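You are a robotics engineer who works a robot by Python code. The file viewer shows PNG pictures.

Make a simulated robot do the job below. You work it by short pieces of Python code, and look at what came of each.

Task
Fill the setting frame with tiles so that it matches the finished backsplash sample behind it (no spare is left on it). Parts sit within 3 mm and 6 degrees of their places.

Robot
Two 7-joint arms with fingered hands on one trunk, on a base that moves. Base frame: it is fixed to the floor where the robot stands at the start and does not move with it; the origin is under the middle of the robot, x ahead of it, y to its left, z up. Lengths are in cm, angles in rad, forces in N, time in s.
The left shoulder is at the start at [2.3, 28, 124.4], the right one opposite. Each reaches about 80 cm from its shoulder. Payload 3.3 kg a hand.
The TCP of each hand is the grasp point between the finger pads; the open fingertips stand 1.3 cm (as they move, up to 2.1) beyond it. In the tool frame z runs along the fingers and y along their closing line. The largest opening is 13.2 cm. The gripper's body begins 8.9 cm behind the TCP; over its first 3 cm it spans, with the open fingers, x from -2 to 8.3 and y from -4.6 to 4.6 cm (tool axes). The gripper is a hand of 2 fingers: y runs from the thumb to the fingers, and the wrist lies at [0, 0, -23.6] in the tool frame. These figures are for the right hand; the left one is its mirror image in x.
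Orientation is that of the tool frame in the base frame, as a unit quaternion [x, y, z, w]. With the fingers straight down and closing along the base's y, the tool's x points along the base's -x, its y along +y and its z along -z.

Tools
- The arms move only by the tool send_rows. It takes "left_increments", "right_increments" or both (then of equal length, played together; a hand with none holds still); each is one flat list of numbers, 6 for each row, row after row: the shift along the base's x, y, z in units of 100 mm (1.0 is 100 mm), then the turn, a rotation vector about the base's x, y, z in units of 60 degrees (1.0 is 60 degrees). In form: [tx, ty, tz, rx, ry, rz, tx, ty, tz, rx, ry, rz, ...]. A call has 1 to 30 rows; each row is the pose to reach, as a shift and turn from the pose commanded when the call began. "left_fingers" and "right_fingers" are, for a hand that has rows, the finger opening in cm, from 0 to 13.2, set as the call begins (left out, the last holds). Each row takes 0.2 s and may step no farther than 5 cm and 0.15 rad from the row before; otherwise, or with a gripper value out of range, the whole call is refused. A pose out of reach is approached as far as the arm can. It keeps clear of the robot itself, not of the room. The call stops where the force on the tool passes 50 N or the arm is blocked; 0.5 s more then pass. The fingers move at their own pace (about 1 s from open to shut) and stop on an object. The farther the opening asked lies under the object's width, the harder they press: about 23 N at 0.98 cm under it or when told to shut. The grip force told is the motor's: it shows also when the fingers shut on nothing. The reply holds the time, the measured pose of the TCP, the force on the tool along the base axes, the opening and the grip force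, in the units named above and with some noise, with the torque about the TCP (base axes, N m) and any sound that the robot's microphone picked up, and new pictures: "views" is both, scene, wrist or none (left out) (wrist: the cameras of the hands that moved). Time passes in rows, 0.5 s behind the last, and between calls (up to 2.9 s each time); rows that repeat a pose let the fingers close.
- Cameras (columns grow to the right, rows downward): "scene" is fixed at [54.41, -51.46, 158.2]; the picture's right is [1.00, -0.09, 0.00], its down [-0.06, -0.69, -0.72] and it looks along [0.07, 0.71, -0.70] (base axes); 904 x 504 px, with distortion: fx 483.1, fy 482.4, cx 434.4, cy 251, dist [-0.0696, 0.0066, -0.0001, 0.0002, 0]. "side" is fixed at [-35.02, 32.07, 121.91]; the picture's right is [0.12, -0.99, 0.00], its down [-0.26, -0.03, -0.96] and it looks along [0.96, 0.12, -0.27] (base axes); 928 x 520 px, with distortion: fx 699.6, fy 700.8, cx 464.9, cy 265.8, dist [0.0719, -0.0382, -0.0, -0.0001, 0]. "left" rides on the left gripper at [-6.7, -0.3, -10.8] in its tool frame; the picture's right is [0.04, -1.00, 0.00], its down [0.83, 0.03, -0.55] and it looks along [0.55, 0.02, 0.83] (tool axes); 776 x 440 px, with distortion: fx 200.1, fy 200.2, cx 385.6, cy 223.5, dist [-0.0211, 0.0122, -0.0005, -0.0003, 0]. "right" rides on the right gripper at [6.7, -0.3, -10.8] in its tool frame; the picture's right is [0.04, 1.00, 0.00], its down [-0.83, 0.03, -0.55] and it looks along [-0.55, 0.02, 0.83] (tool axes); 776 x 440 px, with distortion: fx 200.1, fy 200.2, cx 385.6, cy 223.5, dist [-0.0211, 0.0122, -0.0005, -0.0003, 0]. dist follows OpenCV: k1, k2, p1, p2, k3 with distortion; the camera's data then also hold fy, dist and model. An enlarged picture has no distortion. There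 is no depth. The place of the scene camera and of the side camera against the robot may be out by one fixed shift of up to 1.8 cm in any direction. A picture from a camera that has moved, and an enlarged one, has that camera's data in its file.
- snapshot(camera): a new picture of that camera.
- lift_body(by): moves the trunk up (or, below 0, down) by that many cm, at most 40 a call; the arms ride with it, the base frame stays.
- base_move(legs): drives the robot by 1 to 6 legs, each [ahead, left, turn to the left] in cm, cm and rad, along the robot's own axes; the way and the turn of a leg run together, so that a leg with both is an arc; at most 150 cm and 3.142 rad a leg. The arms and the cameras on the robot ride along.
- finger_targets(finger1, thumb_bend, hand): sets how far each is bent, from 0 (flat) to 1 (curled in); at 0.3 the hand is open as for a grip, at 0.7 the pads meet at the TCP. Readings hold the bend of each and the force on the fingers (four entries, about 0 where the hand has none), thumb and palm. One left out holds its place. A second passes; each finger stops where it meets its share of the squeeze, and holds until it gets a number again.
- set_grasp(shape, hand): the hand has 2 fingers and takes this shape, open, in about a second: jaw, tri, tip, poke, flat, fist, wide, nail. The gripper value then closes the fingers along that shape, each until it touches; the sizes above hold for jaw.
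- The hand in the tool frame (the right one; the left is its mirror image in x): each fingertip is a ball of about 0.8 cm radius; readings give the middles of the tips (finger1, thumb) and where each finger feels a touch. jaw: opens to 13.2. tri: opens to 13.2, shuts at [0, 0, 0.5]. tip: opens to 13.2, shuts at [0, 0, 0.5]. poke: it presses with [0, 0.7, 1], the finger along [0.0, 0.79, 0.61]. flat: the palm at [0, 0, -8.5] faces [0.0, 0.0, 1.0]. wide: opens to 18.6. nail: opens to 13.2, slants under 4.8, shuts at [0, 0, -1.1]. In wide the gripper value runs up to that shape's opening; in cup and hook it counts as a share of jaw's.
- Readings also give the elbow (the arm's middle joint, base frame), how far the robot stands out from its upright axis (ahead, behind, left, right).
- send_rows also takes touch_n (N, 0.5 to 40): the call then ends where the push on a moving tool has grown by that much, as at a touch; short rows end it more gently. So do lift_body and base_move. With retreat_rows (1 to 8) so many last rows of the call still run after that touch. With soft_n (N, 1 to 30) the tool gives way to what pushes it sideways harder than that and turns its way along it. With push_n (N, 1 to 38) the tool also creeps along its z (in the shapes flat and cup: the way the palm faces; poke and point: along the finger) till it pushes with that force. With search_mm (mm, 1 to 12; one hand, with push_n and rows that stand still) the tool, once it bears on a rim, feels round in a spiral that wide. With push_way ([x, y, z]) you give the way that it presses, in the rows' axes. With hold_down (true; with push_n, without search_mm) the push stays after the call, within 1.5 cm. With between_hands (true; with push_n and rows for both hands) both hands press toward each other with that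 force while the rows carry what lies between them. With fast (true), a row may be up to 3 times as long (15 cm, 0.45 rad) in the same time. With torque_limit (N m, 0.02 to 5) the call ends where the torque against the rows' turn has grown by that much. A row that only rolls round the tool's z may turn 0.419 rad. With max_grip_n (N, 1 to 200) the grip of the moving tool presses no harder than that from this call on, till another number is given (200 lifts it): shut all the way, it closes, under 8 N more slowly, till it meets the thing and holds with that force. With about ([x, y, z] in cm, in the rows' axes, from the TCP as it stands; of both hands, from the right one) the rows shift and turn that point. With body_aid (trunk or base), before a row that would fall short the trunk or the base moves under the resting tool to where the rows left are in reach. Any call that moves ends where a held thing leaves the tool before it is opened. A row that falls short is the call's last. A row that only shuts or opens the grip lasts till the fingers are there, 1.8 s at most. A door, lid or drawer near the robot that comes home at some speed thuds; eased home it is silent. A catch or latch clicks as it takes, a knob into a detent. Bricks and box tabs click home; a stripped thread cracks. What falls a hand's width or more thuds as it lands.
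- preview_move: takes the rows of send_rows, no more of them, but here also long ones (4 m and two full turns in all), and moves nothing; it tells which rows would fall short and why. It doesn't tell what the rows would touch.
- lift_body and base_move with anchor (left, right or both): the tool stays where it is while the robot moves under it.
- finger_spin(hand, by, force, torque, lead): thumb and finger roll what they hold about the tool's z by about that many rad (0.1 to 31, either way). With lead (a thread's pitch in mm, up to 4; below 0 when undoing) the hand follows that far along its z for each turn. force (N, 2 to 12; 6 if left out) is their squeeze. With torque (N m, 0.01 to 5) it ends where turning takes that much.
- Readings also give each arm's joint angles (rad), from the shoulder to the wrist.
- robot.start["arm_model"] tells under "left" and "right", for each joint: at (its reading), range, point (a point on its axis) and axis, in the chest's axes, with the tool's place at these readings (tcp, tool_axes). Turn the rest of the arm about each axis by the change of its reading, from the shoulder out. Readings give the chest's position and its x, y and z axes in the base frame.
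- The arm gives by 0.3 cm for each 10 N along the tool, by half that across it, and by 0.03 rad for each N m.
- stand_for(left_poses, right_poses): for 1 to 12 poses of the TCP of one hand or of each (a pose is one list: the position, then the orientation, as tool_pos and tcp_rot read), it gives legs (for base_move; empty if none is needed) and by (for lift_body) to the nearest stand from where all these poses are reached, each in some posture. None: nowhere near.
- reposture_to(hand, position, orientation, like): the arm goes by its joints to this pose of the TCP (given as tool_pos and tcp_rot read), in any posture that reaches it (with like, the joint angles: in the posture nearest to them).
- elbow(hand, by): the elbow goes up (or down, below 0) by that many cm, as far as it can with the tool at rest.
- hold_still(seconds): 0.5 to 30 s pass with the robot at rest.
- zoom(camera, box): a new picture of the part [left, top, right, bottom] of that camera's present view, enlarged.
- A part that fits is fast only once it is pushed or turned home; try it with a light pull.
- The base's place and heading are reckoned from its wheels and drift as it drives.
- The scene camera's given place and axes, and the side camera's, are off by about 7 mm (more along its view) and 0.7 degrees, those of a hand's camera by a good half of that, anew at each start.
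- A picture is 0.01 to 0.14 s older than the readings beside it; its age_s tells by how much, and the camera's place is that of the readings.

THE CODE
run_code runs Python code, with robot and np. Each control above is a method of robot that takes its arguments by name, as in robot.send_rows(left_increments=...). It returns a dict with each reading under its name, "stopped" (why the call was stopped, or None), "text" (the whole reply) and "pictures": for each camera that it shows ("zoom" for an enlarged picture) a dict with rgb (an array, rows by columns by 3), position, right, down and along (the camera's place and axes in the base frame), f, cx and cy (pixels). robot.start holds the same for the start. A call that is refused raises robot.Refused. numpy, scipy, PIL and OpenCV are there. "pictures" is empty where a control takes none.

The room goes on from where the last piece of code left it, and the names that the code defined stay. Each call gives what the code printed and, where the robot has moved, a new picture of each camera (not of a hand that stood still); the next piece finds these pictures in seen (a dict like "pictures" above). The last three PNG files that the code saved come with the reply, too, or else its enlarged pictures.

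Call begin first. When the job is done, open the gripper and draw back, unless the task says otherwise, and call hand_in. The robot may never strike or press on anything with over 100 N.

Request:
begin()

```text
The code runs in /workdir/runs/start0.
time: 0.0
left_tool_pos: [32.64, 34.2, 112.87]
left_tcp_rot: [-0.001, 1.0, -0.001, 0.0]
left_force: [0.1, 0.6, -0.2]
left_ft_torque: [-0.01, -0.01, 0.0]
left_gripper_width: 13.2
left_finger_force: 0.0
left_shape: jaw
left_bend: [0.3, 0.3]
left_finger forces: [0.0, 0.0, 0.1, 0.0, 0.1, 0.0]
left_fingertips: [[0.0, 7.39, 0.49], [-0.01, -7.51, 0.47]]
left_joint angles: [-0.382, 2.459, 0.677, 2.039, -1.206, 0.73, -2.051]
left_elbow: [13.34, 45.19, 145.5]
right_tool_pos: [34.55, 0.73, 105.32]
right_tcp_rot: [0.0, 1.0, -0.002, 0.0]
right_force: [-0.5, -0.1, 0.6]
right_ft_torque: [0.0, -0.03, -0.01]
right_gripper_width: 13.16
right_finger_force: 0.2
right_shape: jaw
right_bend: [0.3, 0.3]
right_finger forces: [0.1, 0.0, 0.0, 0.1, 0.0, 0.0]
right_fingertips: [[0.05, 7.3, 0.5], [-0.05, -7.34, 0.5]]
right_joint angles: [2.213, -0.223, -1.93, 1.47, -1.119, 0.656, 1.731]
right_elbow: [25.22, -19.21, 139.88]
trunk travel left (down, up): [-52.5, 23.6]
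robot x, y, heading: [-0.12, -0.13, -0.005]
stands out: [41.8, 28.0, 52.7, 34.0]
chest position: [0.75, 0.19, 124.27]
chest axes: [[0.9998, 0.0, -0.0179], [0.0, 1.0, -0.0018], [0.0179, 0.0018, 0.9998]]
at 0 s; pictures: scene, right, left, side
```

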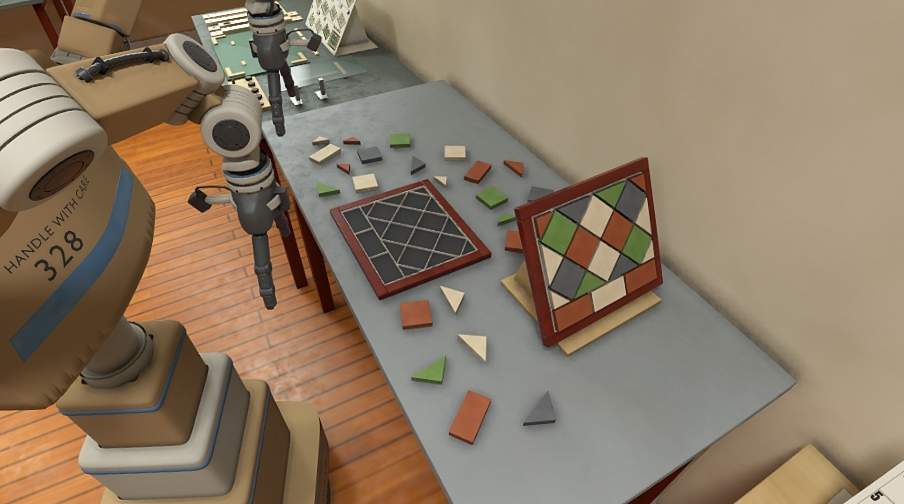

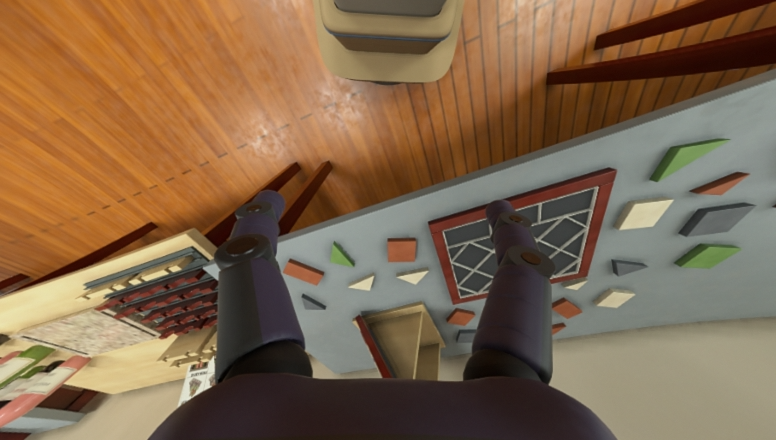

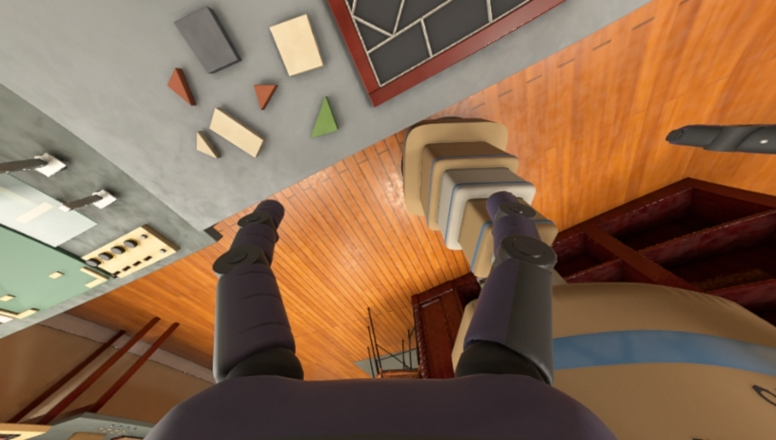

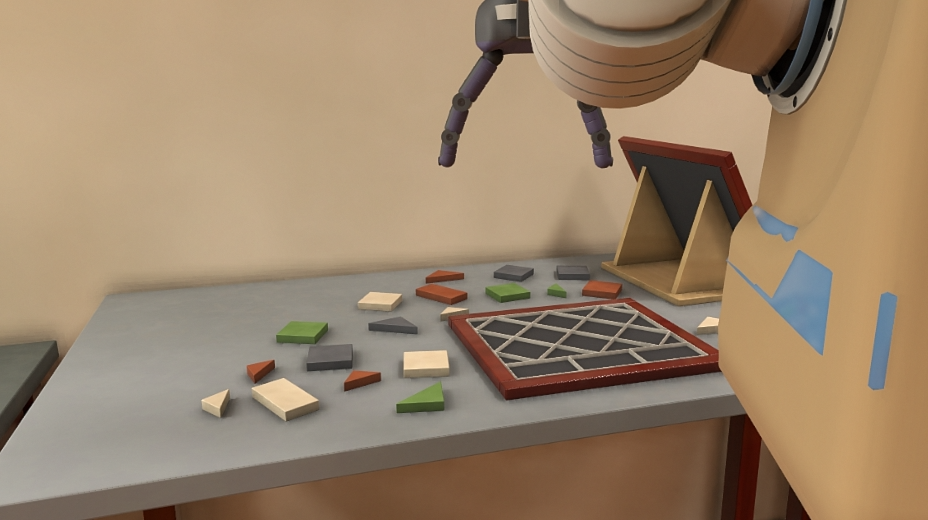

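```python
import os, time
print(os.getcwd(), os.listdir('.'))
print(robot.start.keys())
print(robot.start['arm_model'])
for k,v in robot.start['pictures'].items():
    print(k, {a:b for a,b in v.items() if a!='rgb'})
r=robot.zoom(camera='scene', box=[490,145,690,365])
print({a:b for a,b in r['pictures']['zoom'].items() if a!='rgb'}, r['pictures']['zoom']['rgb'].shape)
r=robot.zoom(camera='scene', box=[320,165,505,305])
r=robot.zoom(camera='scene', box=[295,115,575,265])
```

```text
/workdir/runs/start0 ['now.json', '.link', '.new', '.mark', '.shown', 'printed.txt', 'pics']
dict_keys(['stopped', 'text', 'time', 'left_tool_pos', 'left_tcp_rot', 'left_force', 'left_ft_torque', 'left_gripper_width', 'left_finger_force', 'left_shape', 'left_bend', 'left_finger forces', 'left_fingertips', 'left_joint angles', 'left_elbow', 'right_tool_pos', 'right_tcp_rot', 'right_force', 'right_ft_torque', 'right_gripper_width', 'right_finger_force', 'right_shape', 'right_bend', 'right_finger forces', 'right_fingertips', 'right_joint angles', 'right_elbow', 'trunk travel left (down, up)', 'robot x, y, heading', 'stands out', 'chest position', 'chest axes', 'pictures', 'arm_model'])
{'left': {'at': [-0.38153, 2.45847, 0.67754, 2.03837, -1.20637, 0.72885, -2.05041], 'range': [[-1.15192, 2.96706], [-0.40143, 2.56563], [-2.56563, 2.56563], [0.03491, 2.51327], [-1.46608, 1.46608], [-2.00713, 2.00713], [-3.00197, 3.00197]], 'point': [[1.6, 21.2, 0.13], [1.6, 27.8, 0.14], [4.1, 33.3, 6.45], [12.4, 44.77, 21.39], [27.06, 31.52, 18.27], [31.35, 33.71, 13.08], [31.46, 33.73, 7.58]], 'axis': [[0.0, -1.0, -0.0018], [0.9293, 0.0007, -0.3693], [-0.2864, -0.63, -0.7219], [0.4009, 0.6055, -0.6875], [-0.6478, -0.3432, -0.6801], [-0.4622, 0.8867, -0.0071], [-0.0203, -0.0025, 0.9998]], 'slides': [False, False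, False, False, False, False, False], 'tcp': [31.82, 33.77, -10.55], 'tool_axes': [[-0.9998, -0.0009, -0.0203], [-0.001, 1.0, 0.0025], [0.0203, 0.0025, -0.9998]]}, 'right': {'at': [2.21325, -0.22323, -1.93051, 1.46869, -1.11806, 0.65555, 1.73206], 'range': [[-1.15192, 2.96706], [-0.40143, 2.56563], [-2.56563, 2.56563], [0.03491, 2.51327], [-1.46608, 1.46608], [-2.00713, 2.00713], [-3.00197, 3.00197]], 'point': [[1.6, -21.64, 0.05], [1.6, -28.24, 0.04], [8.4, -26.32, 5.17], [24.41, -19.24, 16.0], [29.07, -0.44, 10.99], [33.44, 0.27, 5.47], [33.55, 0.28, -0.03]], 'axis': [[0.0, -1.0, -0.0018], [0.6018, 0.0014, -0.7987], [0.7788, 0.2204, 0.5872], [-0.6255, 0.342, 0.7013], [0.7701, 0.1262, 0.6254], [-0.1609, 0.987, -0.001], [0.02, 0.0022, -0.9998]], 'slides': [False, False, False, False, False, False, False], 'tcp': [33.91, 0.32, -18.16], 'tool_axes': [[-0.9998, -0.0003, -0.02], [-0.0004, 1.0, 0.0022], [0.02, 0.0022, -0.9998]]}}
scene {'position': array([ 54.41, -51.46, 158.2 ]), 'right': array([ 0.9958, -0.0917,  0.    ]), 'down': array([-0.0638, -0.6933, -0.7178]), 'along': array([ 0.0658,  0.7148, -0.6963]), 'f': 483.1, 'cx': 434.4, 'cy': 251.0, 'fy': 482.4, 'dist': array([-0.0696,  0.0066, -0.0001,  0.0002,  0.    ]), 'model': 'radial', 'age_s': 0.047}
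right {'position': array([ 27.79,   0.5 , 116.22]), 'right': array([-0.0411,  0.9992, -0.0017]), 'down': array([0.8332, 0.0352, 0.5519]), 'along': array([ 0.5515,  0.0213, -0.8339]), 'f': 200.1, 'cx': 385.6, 'cy': 223.5, 'fy': 200.2, 'dist': array([-0.0211,  0.0122, -0.0005, -0.0003,  0.    ]), 'model': 'radial', 'age_s': 0.034}
left {'position': array([ 39.49,  33.89, 123.63]), 'right': array([-0.0395, -0.9992,  0.0023]), 'down': array([-0.8316,  0.0342,  0.5542]), 'along': array([-0.5539,  0.0199, -0.8323]), 'f': 200.1, 'cx': 385.6, 'cy': 223.5, 'fy': 200.2, 'dist': array([-0.0211,  0.0122, -0.0005, -0.0003,  0.    ]), 'model': 'radial', 'age_s': 0.021}
side {'position': array([-35.02,  32.07, 121.91]), 'right': array([ 0.1209, -0.9927,  0.    ]), 'down': array([-0.2642, -0.0322, -0.9639]), 'along': array([ 0.9569,  0.1165, -0.2662]), 'f': 699.6, 'cx': 464.9, 'cy': 265.8, 'fy': 700.8, 'dist': array([ 0.0719, -0.0382, -0.    , -0.0001,  0.    ]), 'model': 'radial', 'age_s': 0.028}
{'position': array([ 54.41, -51.46, 158.2 ]), 'right': array([ 0.9958, -0.0917,  0.    ]), 'down': array([-0.0638, -0.6933, -0.7178]), 'along': array([ 0.0658,  0.7148, -0.6963]), 'f': 1085.0, 'cx': 95.6, 'cy': 243.9, 'age_s': 0.047} (506, 904, 3)
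at 0 s; pictures: 002_zoom.png, 003_zoom.png, 004_zoom.png
```

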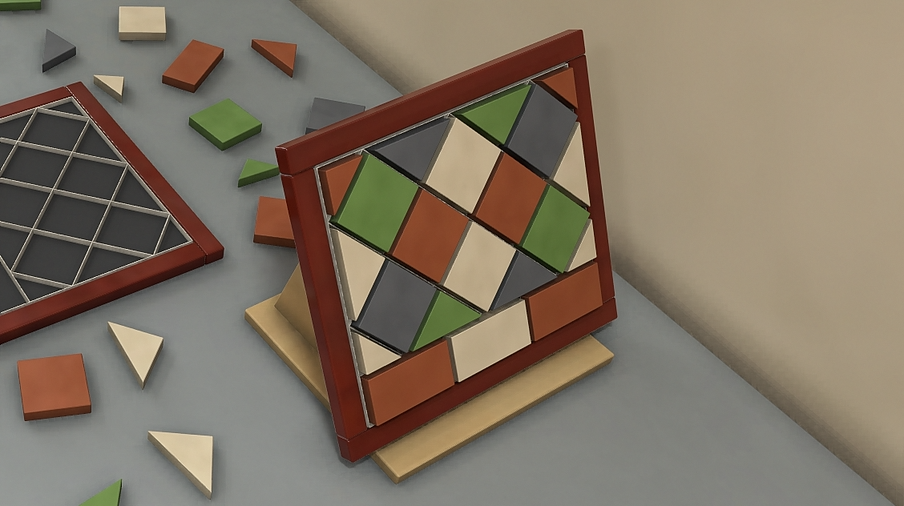

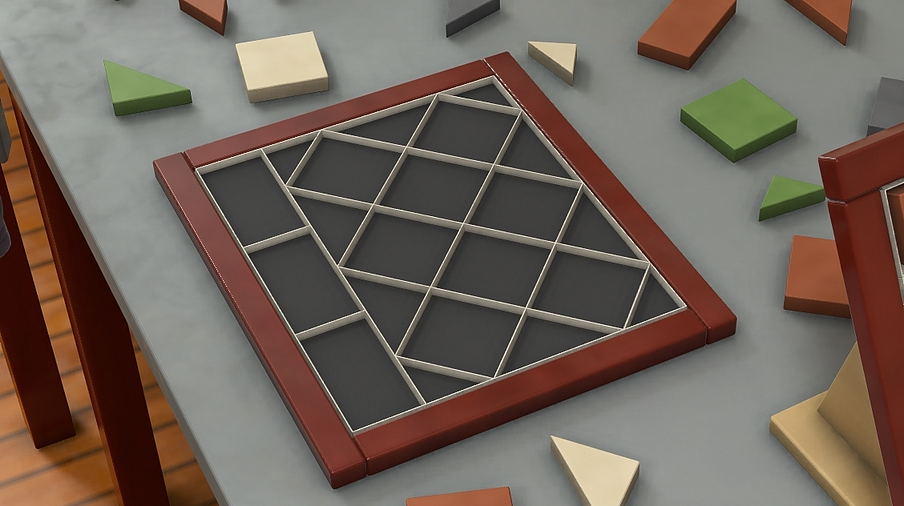

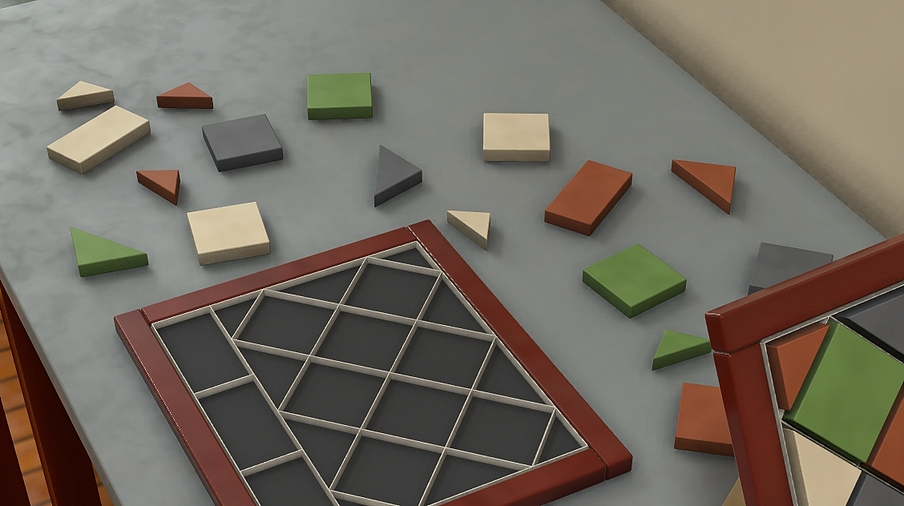

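```python
import cv2, pickle
from PIL import Image, ImageDraw
from scipy.spatial.transform import Rotation as Rot
from scipy.optimize import least_squares
np.set_printoptions(precision=3, suppress=True, linewidth=160)
def K_of(p):
    return np.array([[p['f'],0,p['cx']],[0,p.get('fy',p['f']),p['cy']],[0,0,1.]])
def D_of(p):
    return np.array(p['dist'],float) if 'dist' in p else np.zeros(5)
def Rc_of(p):
    R=np.array([p['right'],p['down'],p['along']],float).T
    u,s,vt=np.linalg.svd(R); return u@vt
def rays(p,uv):
    uv=np.asarray(uv,float).reshape(-1,1,2)
    n=cv2.undistortPoints(uv,K_of(p),D_of(p)).reshape(-1,2)
    d=np.c_[n,np.ones(len(n))]@Rc_of(p).T
    return d/np.linalg.norm(d,axis=1,keepdims=True)
def onz(p,uv,z):
    d=rays(p,uv); o=np.array(p['position'],float)
    t=(z-o[2])/d[:,2]
    return o+d*t[:,None]
def proj(p,X):
    X=np.asarray(X,float).reshape(-1,3)
    c=(X-np.array(p['position']))@Rc_of(p)
    x=c[:,0]/c[:,2]; y=c[:,1]/c[:,2]
    k1,k2,p1,p2,k3=D_of(p); r2=x*x+y*y
    f=1+k1*r2+k2*r2*r2+k3*r2**3
    xd=x*f+2*p1*x*y+p2*(r2+2*x*x); yd=y*f+p1*(r2+2*y*y)+2*p2*x*y
    K=K_of(p)
    return np.c_[K[0,0]*xd+K[0,2],K[1,1]*yd+K[1,2]]
def tri(obs):
    A=np.zeros((3,3));b=np.zeros(3)
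    for p,uv in obs:
        d=rays(p,uv)[0];M=np.eye(3)-np.outer(d,d);A+=M;b+=M@np.array(p['position'])
    X=np.linalg.solve(A,b)
    return X,[float(np.linalg.norm(proj(p,X)[0]-uv)) for p,uv in obs]
S0=robot.start['pictures']
sc,sd,rc,lc=S0['scene'],S0['side'],S0['right'],S0['left']
print(tri([(sc,(331,209)),(sd,(503,391)),(rc,(617,168)),(lc,(372,100))]))
print(tri([(sc,(427,180)),(sd,(449,317))]))
print(tri([(sc,(490,253)),(sd,(630,298))]))
print(tri([(sc,(380,295)),(rc,(428,221))]))
print(tri([(sc,(444,81)),(sd,(109,294))]))
r=robot.zoom(camera='side', box=[180,250,480,430])
r=robot.zoom(camera='side', box=[420,240,740,420])
r=robot.zoom(camera='scene', box=[380,275,600,455])
```

```text
(array([37.681, 36.474, 86.939]), [5.450319111410118, 2.0799523930898287, 12.169029850650471, 6.005732695918055])
(array([61.531, 46.32 , 87.36 ]), [0.984535302784269, 1.6505970223060689])
(array([72.521, 19.076, 87.717]), [0.5657622445351357, 0.7672476956514498])
(array([48.65 , 10.225, 85.313]), [7.555717525478021, 7.905733123106849])
(array([ 72.251, 106.338,  85.324]), [0.893626390716224, 1.773653913083069])
at 0 s; pictures: 005_zoom.png, 006_zoom.png, 007_zoom.png
```

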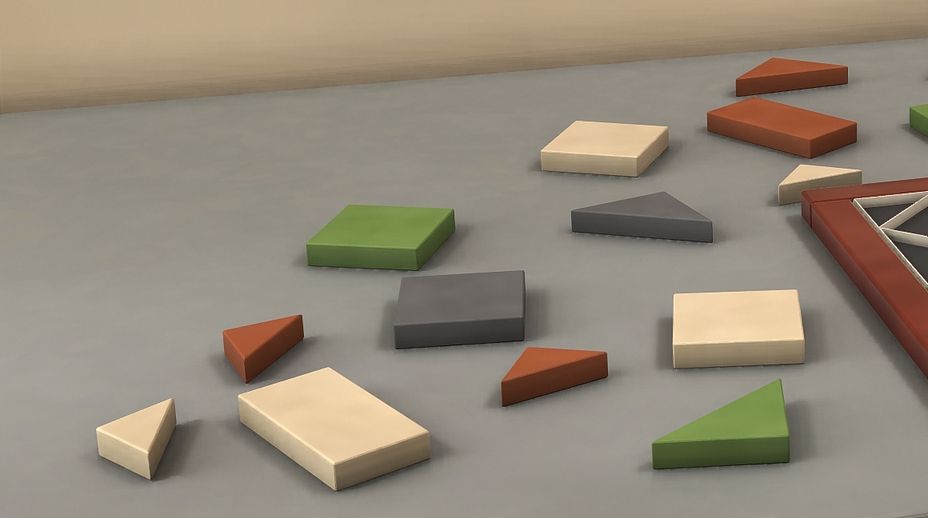

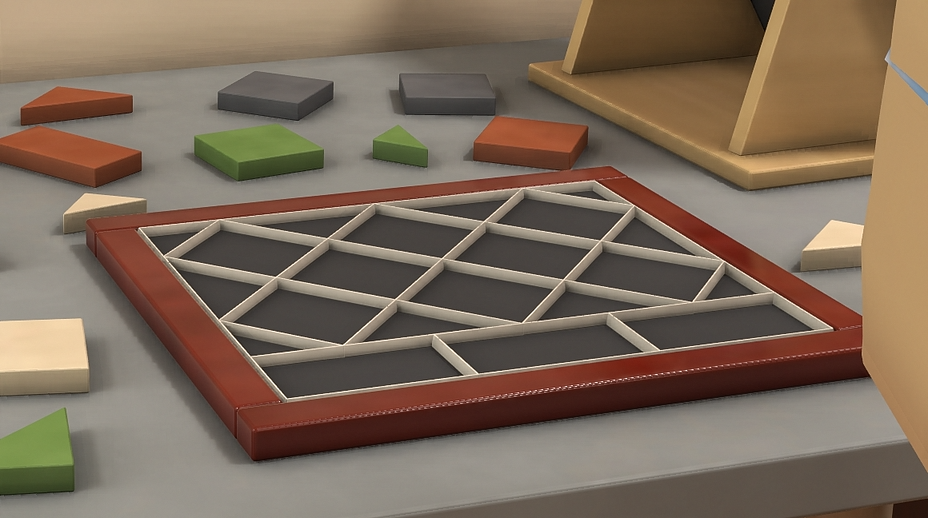

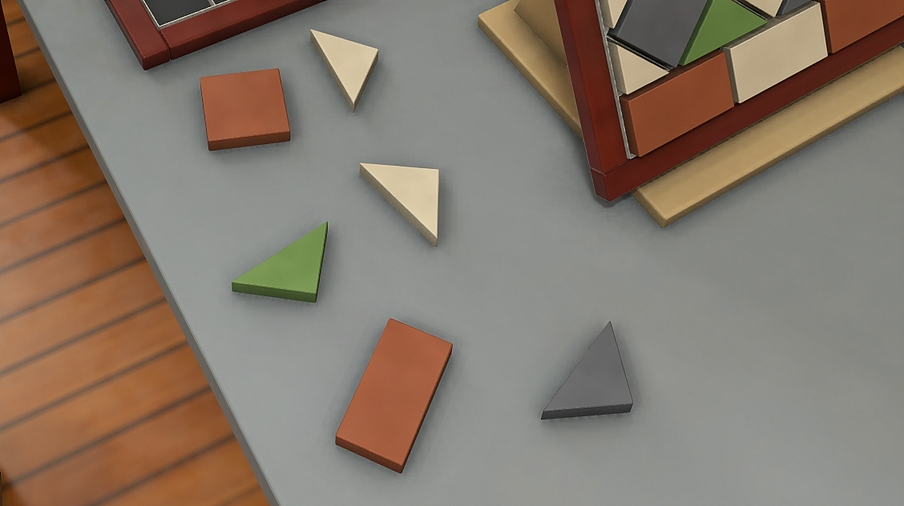

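```python
def ortho(p,z,x0,x1,y0,y1,s=8,th=0.0,org=(0,0),grid=10,img=None):
    # picture up = +u (frame th), left = +v
    H=int((x1-x0)*s);W=int((y1-y0)*s)
    rr,cc=np.mgrid[0:H,0:W]
    u=x1-(rr+.5)/s; v=y1-(cc+.5)/s
    X=org[0]+u*np.cos(th)-v*np.sin(th); Y=org[1]+u*np.sin(th)+v*np.cos(th)
    P=np.stack([X,Y,np.full_like(X,z)],-1).reshape(-1,3)
    uv=proj(p,P).astype(np.float32).reshape(H,W,2)
    c=((P-np.array(p['position']))@Rc_of(p)); bad=(c[:,2]<0.3*np.linalg.norm(c,axis=1)).reshape(H,W)
    uv[bad]=-10
    im=cv2.remap(p['rgb'] if img is None else img,uv[...,0],uv[...,1],cv2.INTER_CUBIC)
    if grid:
        im=im.copy()
        for g in np.arange(np.ceil(x0/grid)*grid,x1,grid):
            r=int((x1-g)*s);cv2.line(im,(0,r),(W,r),(255,255,0),1);cv2.putText(im,'%g'%g,(2,r-2),0,.4,(0,0,255),1)
        for g in np.arange(np.ceil(y0/grid)*grid,y1,grid):
            c=int((y1-g)*s);cv2.line(im,(c,0),(c,H),(255,255,0),1);cv2.putText(im,'%g'%g,(c+2,12),0,.4,(0,0,255),1)
    return im
def save(im,n): Image.fromarray(im).save(n)
save(ortho(sc,86.7,20,110,-50,90,s=8),'o1.png')
save(ortho(sc,86.7,30,120,-70,70,s=8,th=0.39),'o2.png')
```

```text
at 0 s; pictures: o1.png, o2.png
```

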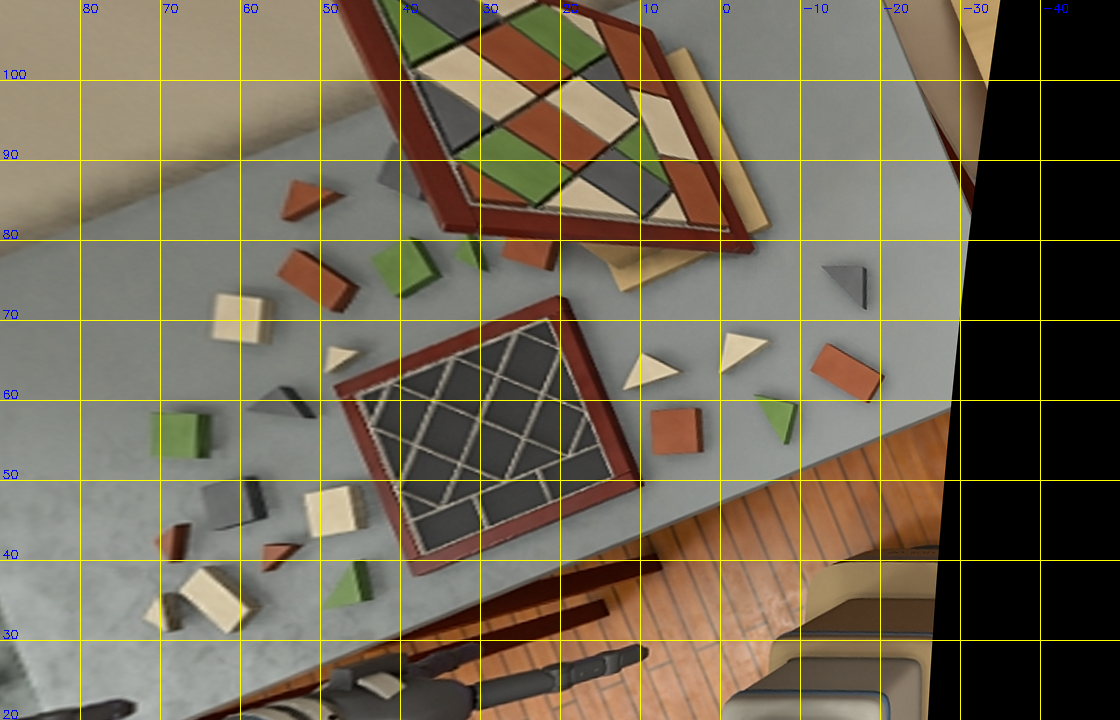

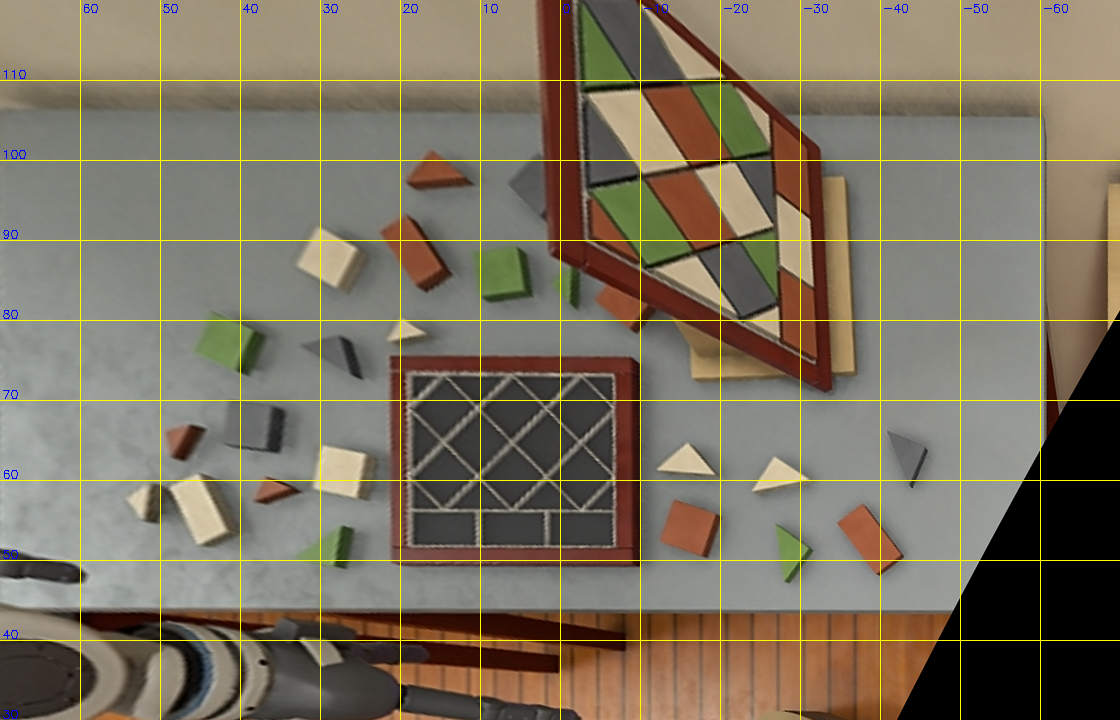

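```python
def uv2xy(u,v,th=0.39): return np.array([u*np.cos(th)-v*np.sin(th),u*np.sin(th)+v*np.cos(th)])
def qdown(yaw): return (Rot.from_euler('z',yaw)*Rot.from_quat([0,1,0,0])).as_quat()
for (u,v) in [(62,6),(72,15),(86,7),(96,3)]:
    for h in ['left','right']:
        P=[list(uv2xy(u,v))+[86.5]+list(qdown(0.39))]
        try:
            r=robot.stand_for(**{h+'_poses':P}); print(u,v,h,{k:r[k] for k in r if k not in('pictures',)})
        except Exception as e: print(e)
r=robot.zoom(camera='scene', box=[0,200,400,504])
r=robot.zoom(camera='left', box=[380,100,776,440])
r=robot.zoom(camera='right', box=[280,0,520,130])
```

```text
62 6 left {'stopped': None, 'text': 'legs: [[7.5, 0.0, 0.0]]\nby: -10.0', 'legs': [[7.5, 0.0, 0.0]], 'by': -10.0}
62 6 right {'stopped': None, 'text': 'legs: [[15.0, 37.5, 0.0]]\nby: 0.0', 'legs': [[15.0, 37.5, 0.0]], 'by': 0.0}
72 15 left {'stopped': None, 'text': 'legs: [[15.0, 7.5, 0.0]]\nby: -10.0', 'legs': [[15.0, 7.5, 0.0]], 'by': -10.0}
72 15 right {'stopped': None, 'text': 'legs: [[22.5, 37.5, 0.0], [0.0, 0.0, 0.262]]\nby: -10.0', 'legs': [[22.5, 37.5, 0.0], [0.0, 0.0, 0.262]], 'by': -10.0}
86 7 left {'stopped': None, 'text': 'legs: [[30.0, 7.5, 0.0]]\nby: -10.0', 'legs': [[30.0, 7.5, 0.0]], 'by': -10.0}
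86 7 right {'stopped': None, 'text': 'legs: [[22.5, 37.5, 0.0], [0.0, 0.0, 0.524]]\nby: -10.0', 'legs': [[22.5, 37.5, 0.0], [0.0, 0.0, 0.524]], 'by': -10.0}
96 3 left {'stopped': None, 'text': 'legs: [[37.5, 0.0, 0.0], [0.0, 0.0, -0.262]]\nby: -10.0', 'legs': [[37.5, 0.0, 0.0], [0.0, 0.0, -0.262]], 'by': -10.0}
96 3 right {'stopped': None, 'text': 'legs: [[22.5, 30.0, 0.0], [0.0, 0.0, 1.047]]\nby: -10.0', 'legs': [[22.5, 30.0, 0.0], [0.0, 0.0, 1.047]], 'by': -10.0}
at 0 s; pictures: scene, side, 016_zoom.png, 017_zoom.png, 018_zoom.png
```

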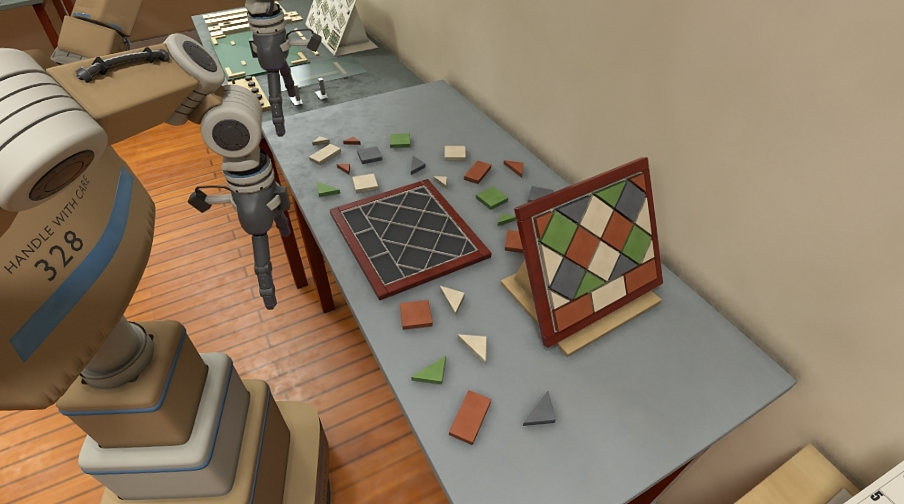

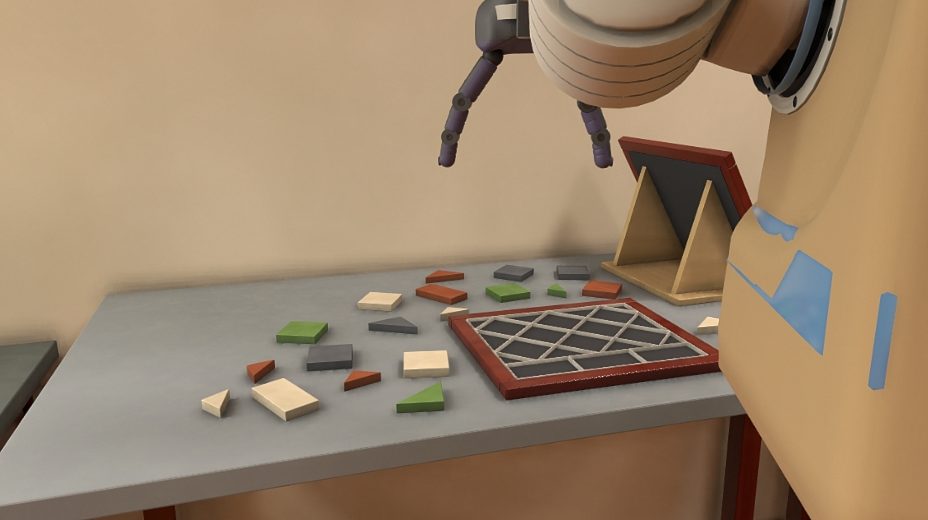

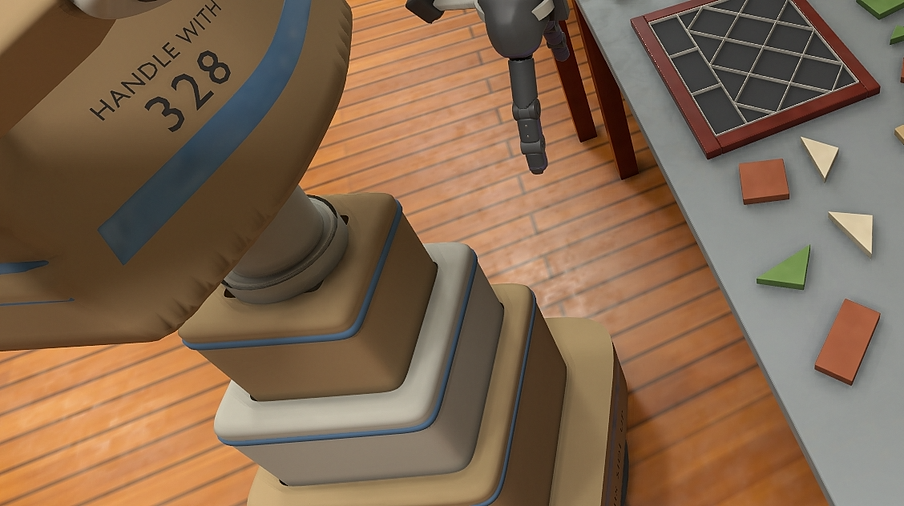

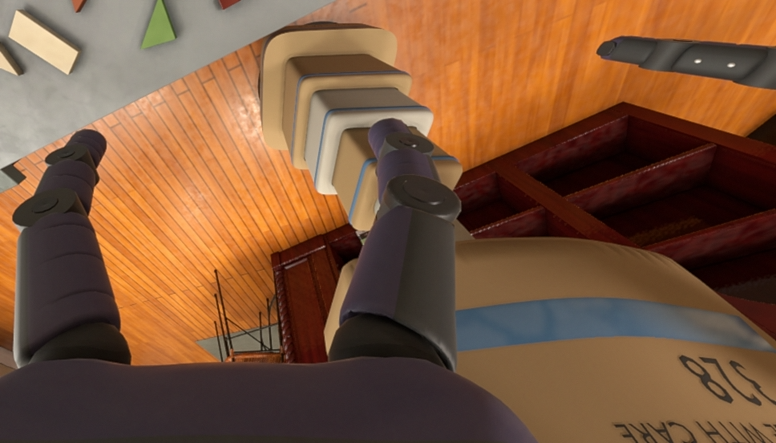

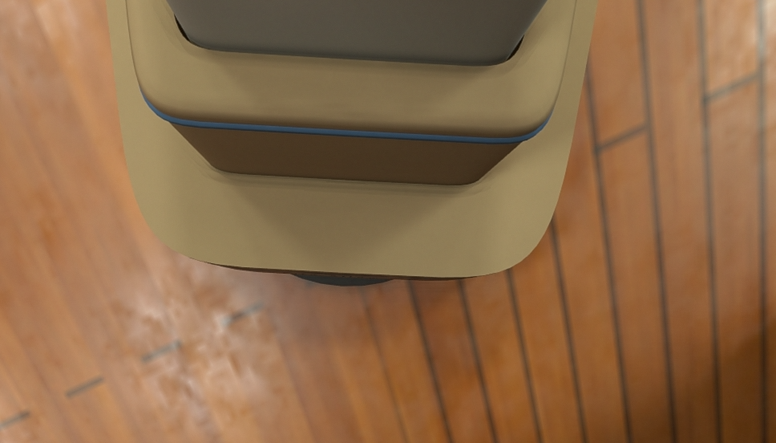

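```python
pz=robot.zoom(camera='scene', box=[0,200,400,504])['pictures']['zoom']
def sym(p,a,b):
    f=lambda X: np.r_[proj(p,[X[0],-X[1],X[2]])[0]-a,proj(p,[X[0],X[1],X[2]])[0]-b]
    s=least_squares(f,[12,10,80]);return s.x,s.cost
print(sym(pz,(356,332),(402,207)))
print(sym(pz,(437,424),(476,255)))
print(sym(pz,(497,500),(534,296)))
# chest silhouette: rays
for uv in [(350,20),(345,90),(310,160),(230,280),(180,332)]:
    d=rays(pz,uv)[0];o=pz['position']
    print(uv,[ (o+d*((y-o[1])/d[1])).round(1) for y in (-15,-8,0,8)])
print(robot.preview_move(right_increments=[1.5,0,-1.9,0,0,0])['text'])
print(robot.preview_move(right_increments=[2.5,-2.8,-1.9,0,0,0])['text'])
print(robot.preview_move(right_increments=[2.0,-2.8,-1.9,0,0,0])['text'])
```

```text
(array([11.088,  8.37 , 82.912]), np.float64(1.048278537714432))
(array([14.806, 11.848, 66.149]), np.float64(1.581823204749604))
(array([17.962, 15.283, 48.466]), np.float64(0.37223249992716195))
(350, 20) [array([ 31.5, -15. , 130.2]), array([ 27.1,  -8. , 124.9]), array([ 22. ,   0. , 118.7]), array([ 17. ,   8. , 112.6])]
(345, 90) [array([ 28.9, -15. , 124.7]), array([ 24. ,  -8. , 118.2]), array([ 18.4,   0. , 110.8]), array([ 12.8,   8. , 103.5])]
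(310, 160) [array([ 23.9, -15. , 118.2]), array([ 18.1,  -8. , 110.6]), array([ 11.4,   0. , 101.8]), array([ 4.7,  8. , 93. ])]
(230, 280) [array([ 11.6, -15. , 104.4]), array([ 3.4, -8. , 94.1]), array([-6. ,  0. , 82.3]), array([-15.3,   8. ,  70.5])]
(180, 332) [array([  3.7, -15. ,  97. ]), array([-6. , -8. , 85.3]), array([-17.1,   0. ,  71.9]), array([-28.2,   8. ,  58.5])]
right hand would fall short: row 1 (row 1: the arm would meet the robot's body; short by 19.4 cm and 0.0 rad; no clear posture reaches the last pose from here; it does with the base 7.1 cm ahead and 7.1 to the left; it does with the tool turned by [0.192, -0.192, 0.0] rad about the base axes; with body_aid the robot looks for a place from which the rows are in reach)
right fingertips at the last pose, as now bent (base frame): [[49.5, 8.0, 86.0], [49.5, -6.8, 86.0]]
right hand would fall short: row 1 (row 1: joint 3 at its end (1 is at the shoulder); short by 9.3 cm and 0.0 rad; the last pose is in reach with the trunk moved by -15.0 cm; with body_aid the robot looks for a place from which the rows are in reach)
right fingertips at the last pose, as now bent (base frame): [[59.5, -20.0, 86.0], [59.5, -34.8, 86.0]]
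right hand would fall short: row 1 (row 1: joint 3 at its end (1 is at the shoulder); short by 1.3 cm and 0.0 rad; another posture of the arm reaches the last pose; with body_aid the robot looks for a place from which the rows are in reach)
right fingertips at the last pose, as now bent (base frame): [[54.5, -20.0, 86.0], [54.5, -34.8, 86.0]]
at 0 s; pictures: scene, side, 020_zoom.png
```

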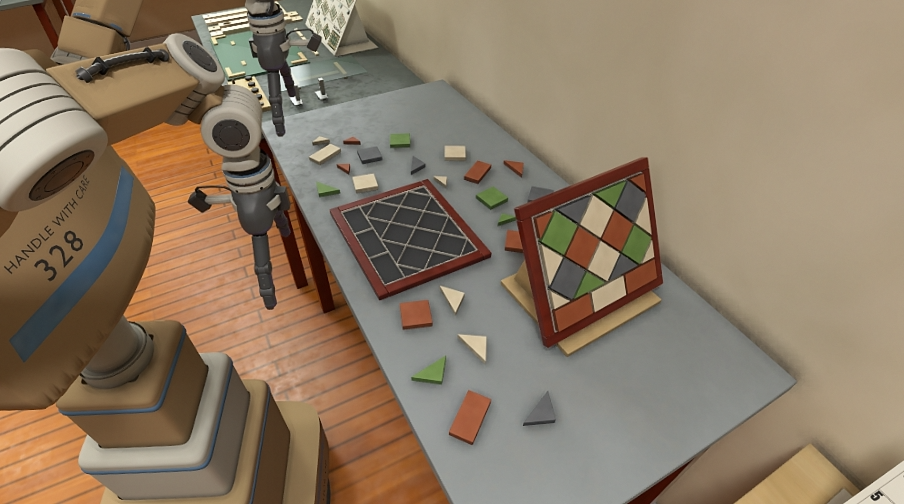

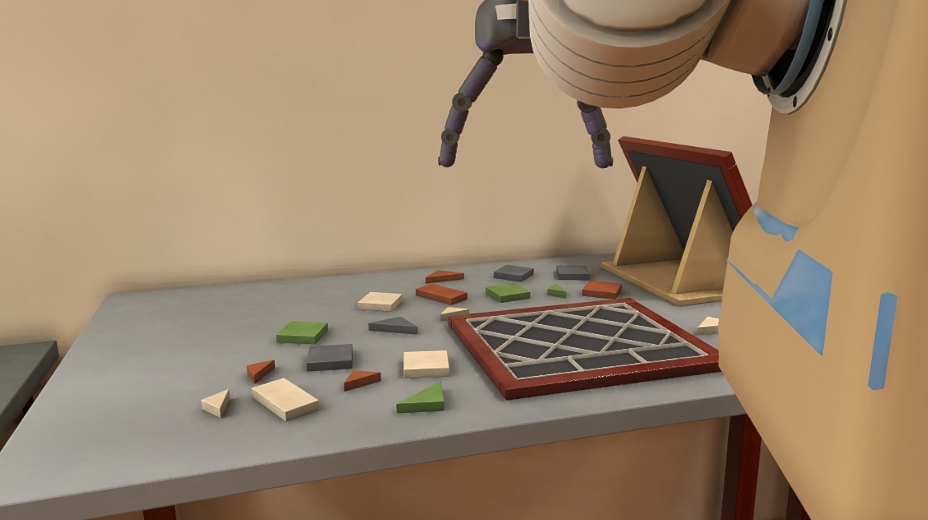

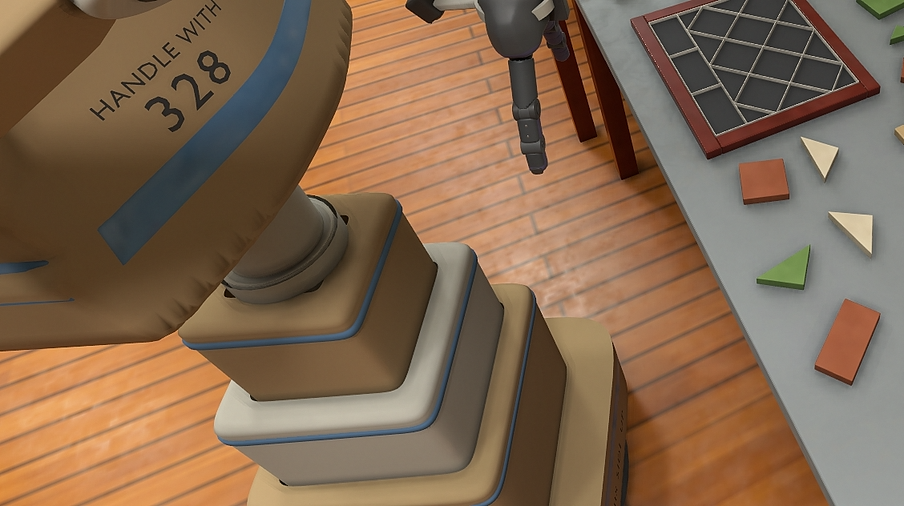

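```python
t0=time.time()
r=robot.base_move(legs=[[0,0,0.395],[15,-12,0]])
print(r['text'],time.time()-t0)
```

```text
time: 3.6
left_tool_pos: [35.25, 38.81, 112.93]
left_tcp_rot: [-0.196, 0.981, -0.001, -0.001]
left_force: [0.5, 0.5, -0.2]
left_ft_torque: [-0.01, -0.06, 0.01]
left_gripper_width: 13.2
left_finger_force: 0.1
left_shape: jaw
left_bend: [0.3, 0.3]
left_finger forces: [0.0, 0.0, 0.1, 0.1, 0.0, 0.0]
left_fingertips: [[0.0, 7.39, 0.49], [-0.01, -7.51, 0.47]]
left_joint angles: [-0.38, 2.457, 0.677, 2.039, -1.206, 0.73, -2.053]
left_elbow: [13.54, 41.85, 145.37]
right_tool_pos: [49.97, 8.84, 105.34]
right_tcp_rot: [-0.196, 0.981, -0.002, -0.001]
right_force: [-0.6, 0.0, -0.6]
right_ft_torque: [0.02, 0.03, -0.01]
right_gripper_width: 13.16
right_finger_force: 0.1
right_shape: jaw
right_bend: [0.3, 0.3]
right_finger forces: [0.0, 0.0, 0.1, 0.1, 0.0, 0.1]
right_fingertips: [[0.05, 7.3, 0.5], [-0.05, -7.34, 0.5]]
right_joint angles: [2.213, -0.225, -1.93, 1.466, -1.119, 0.658, 1.731]
right_elbow: [49.19, -13.05, 139.92]
trunk travel left (down, up): [-52.5, 23.6]
robot x, y, heading: [18.04, -5.4, 0.395]
stands out: [41.8, 30.2, 52.7, 34.0]
chest position: [18.91, -4.77, 124.28]
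chest axes: [[0.9231, 0.3842, -0.0176], [-0.3843, 0.9232, -0.0019], [0.0155, 0.0086, 0.9998]] 4.897471189498901
at 4 s; pictures: scene, right, left, side
```

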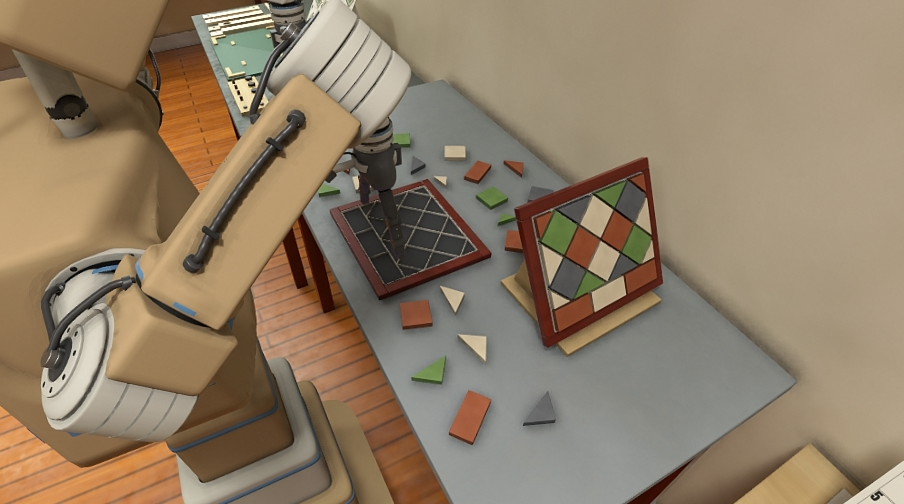

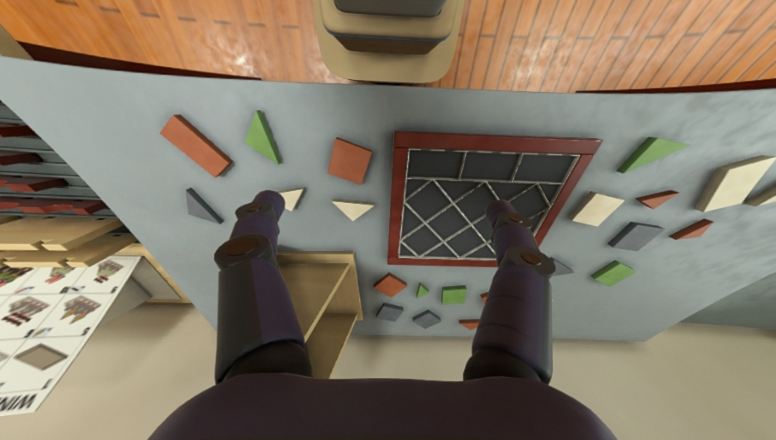

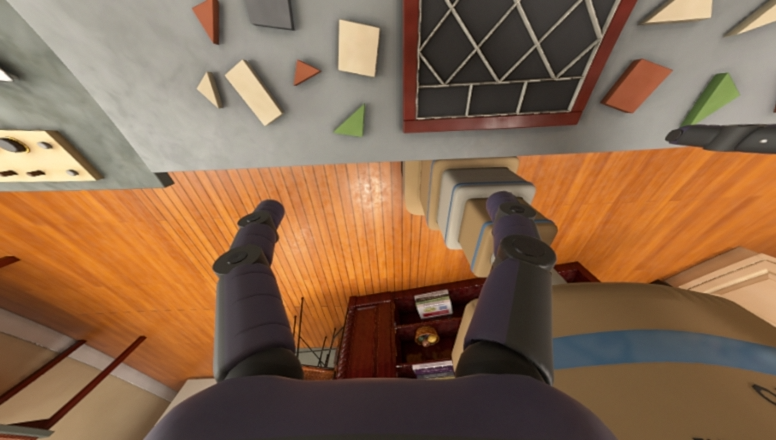

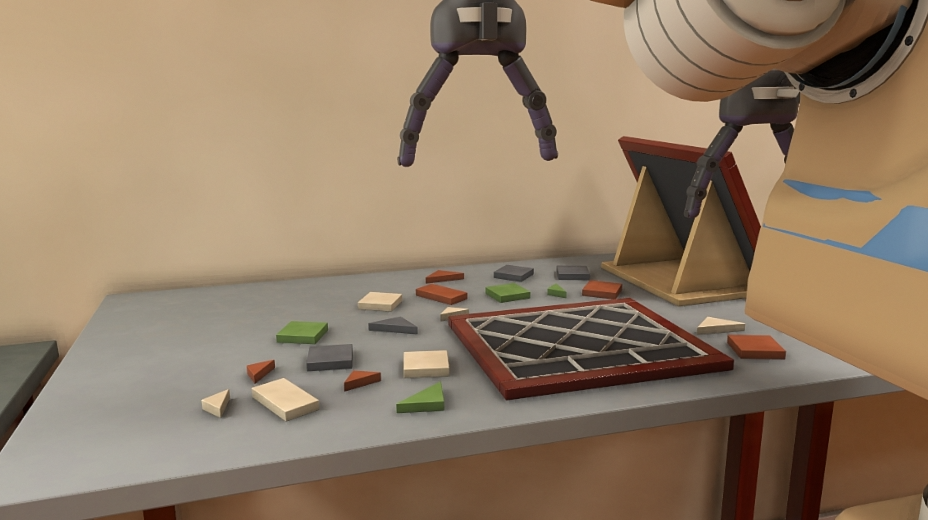

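```python
Z6=[0]*6
ims=[]
def fz():
    return robot.zoom(camera='side', box=[395,75,565,175])['pictures']['zoom']['rgb']
for shape,w in [('jaw',5.5),('jaw',2.5),('tip',5.5),('nail',5.5),('nail',4.0),('nail',2.5)]:
    if not ims or shape!=last: robot.set_grasp(shape=shape,hand='left')
    last=shape
    r=robot.send_rows(left_increments=Z6*3,left_fingers=w)
    print(shape,w,r['left_gripper_width'],r['left_fingertips'],r['left_bend'])
    ims.append(fz())
M=np.vstack([np.hstack(ims[i:i+2]) for i in (0,2,4)])
save(M,'f.png')
```

```text
jaw 5.5 5.5 [[-0.1, 3.52, 0.52], [0.04, -3.61, 0.46]] [0.54, 0.53]
jaw 2.5 2.62 [[0.04, 1.99, 0.48], [0.0, -2.04, 0.46]] [0.63, 0.62]
tip 5.5 5.42 [[0.03, 3.46, 0.6], [-0.02, -3.61, 0.52]] [0.53, 0.53]
nail 5.5 5.59 [[-0.02, 3.59, -0.69], [0.0, -3.59, -0.56]] [0.55, 0.4]
nail 4.0 3.91 [[0.0, 2.8, -1.05], [-0.08, -2.93, -1.1]] [0.62, 0.46]
nail 2.5 2.5 [[0.02, 2.01, -1.07], [-0.06, -2.1, -1.19]] [0.68, 0.52]
at 18 s; pictures: scene, left, side, f.png
```

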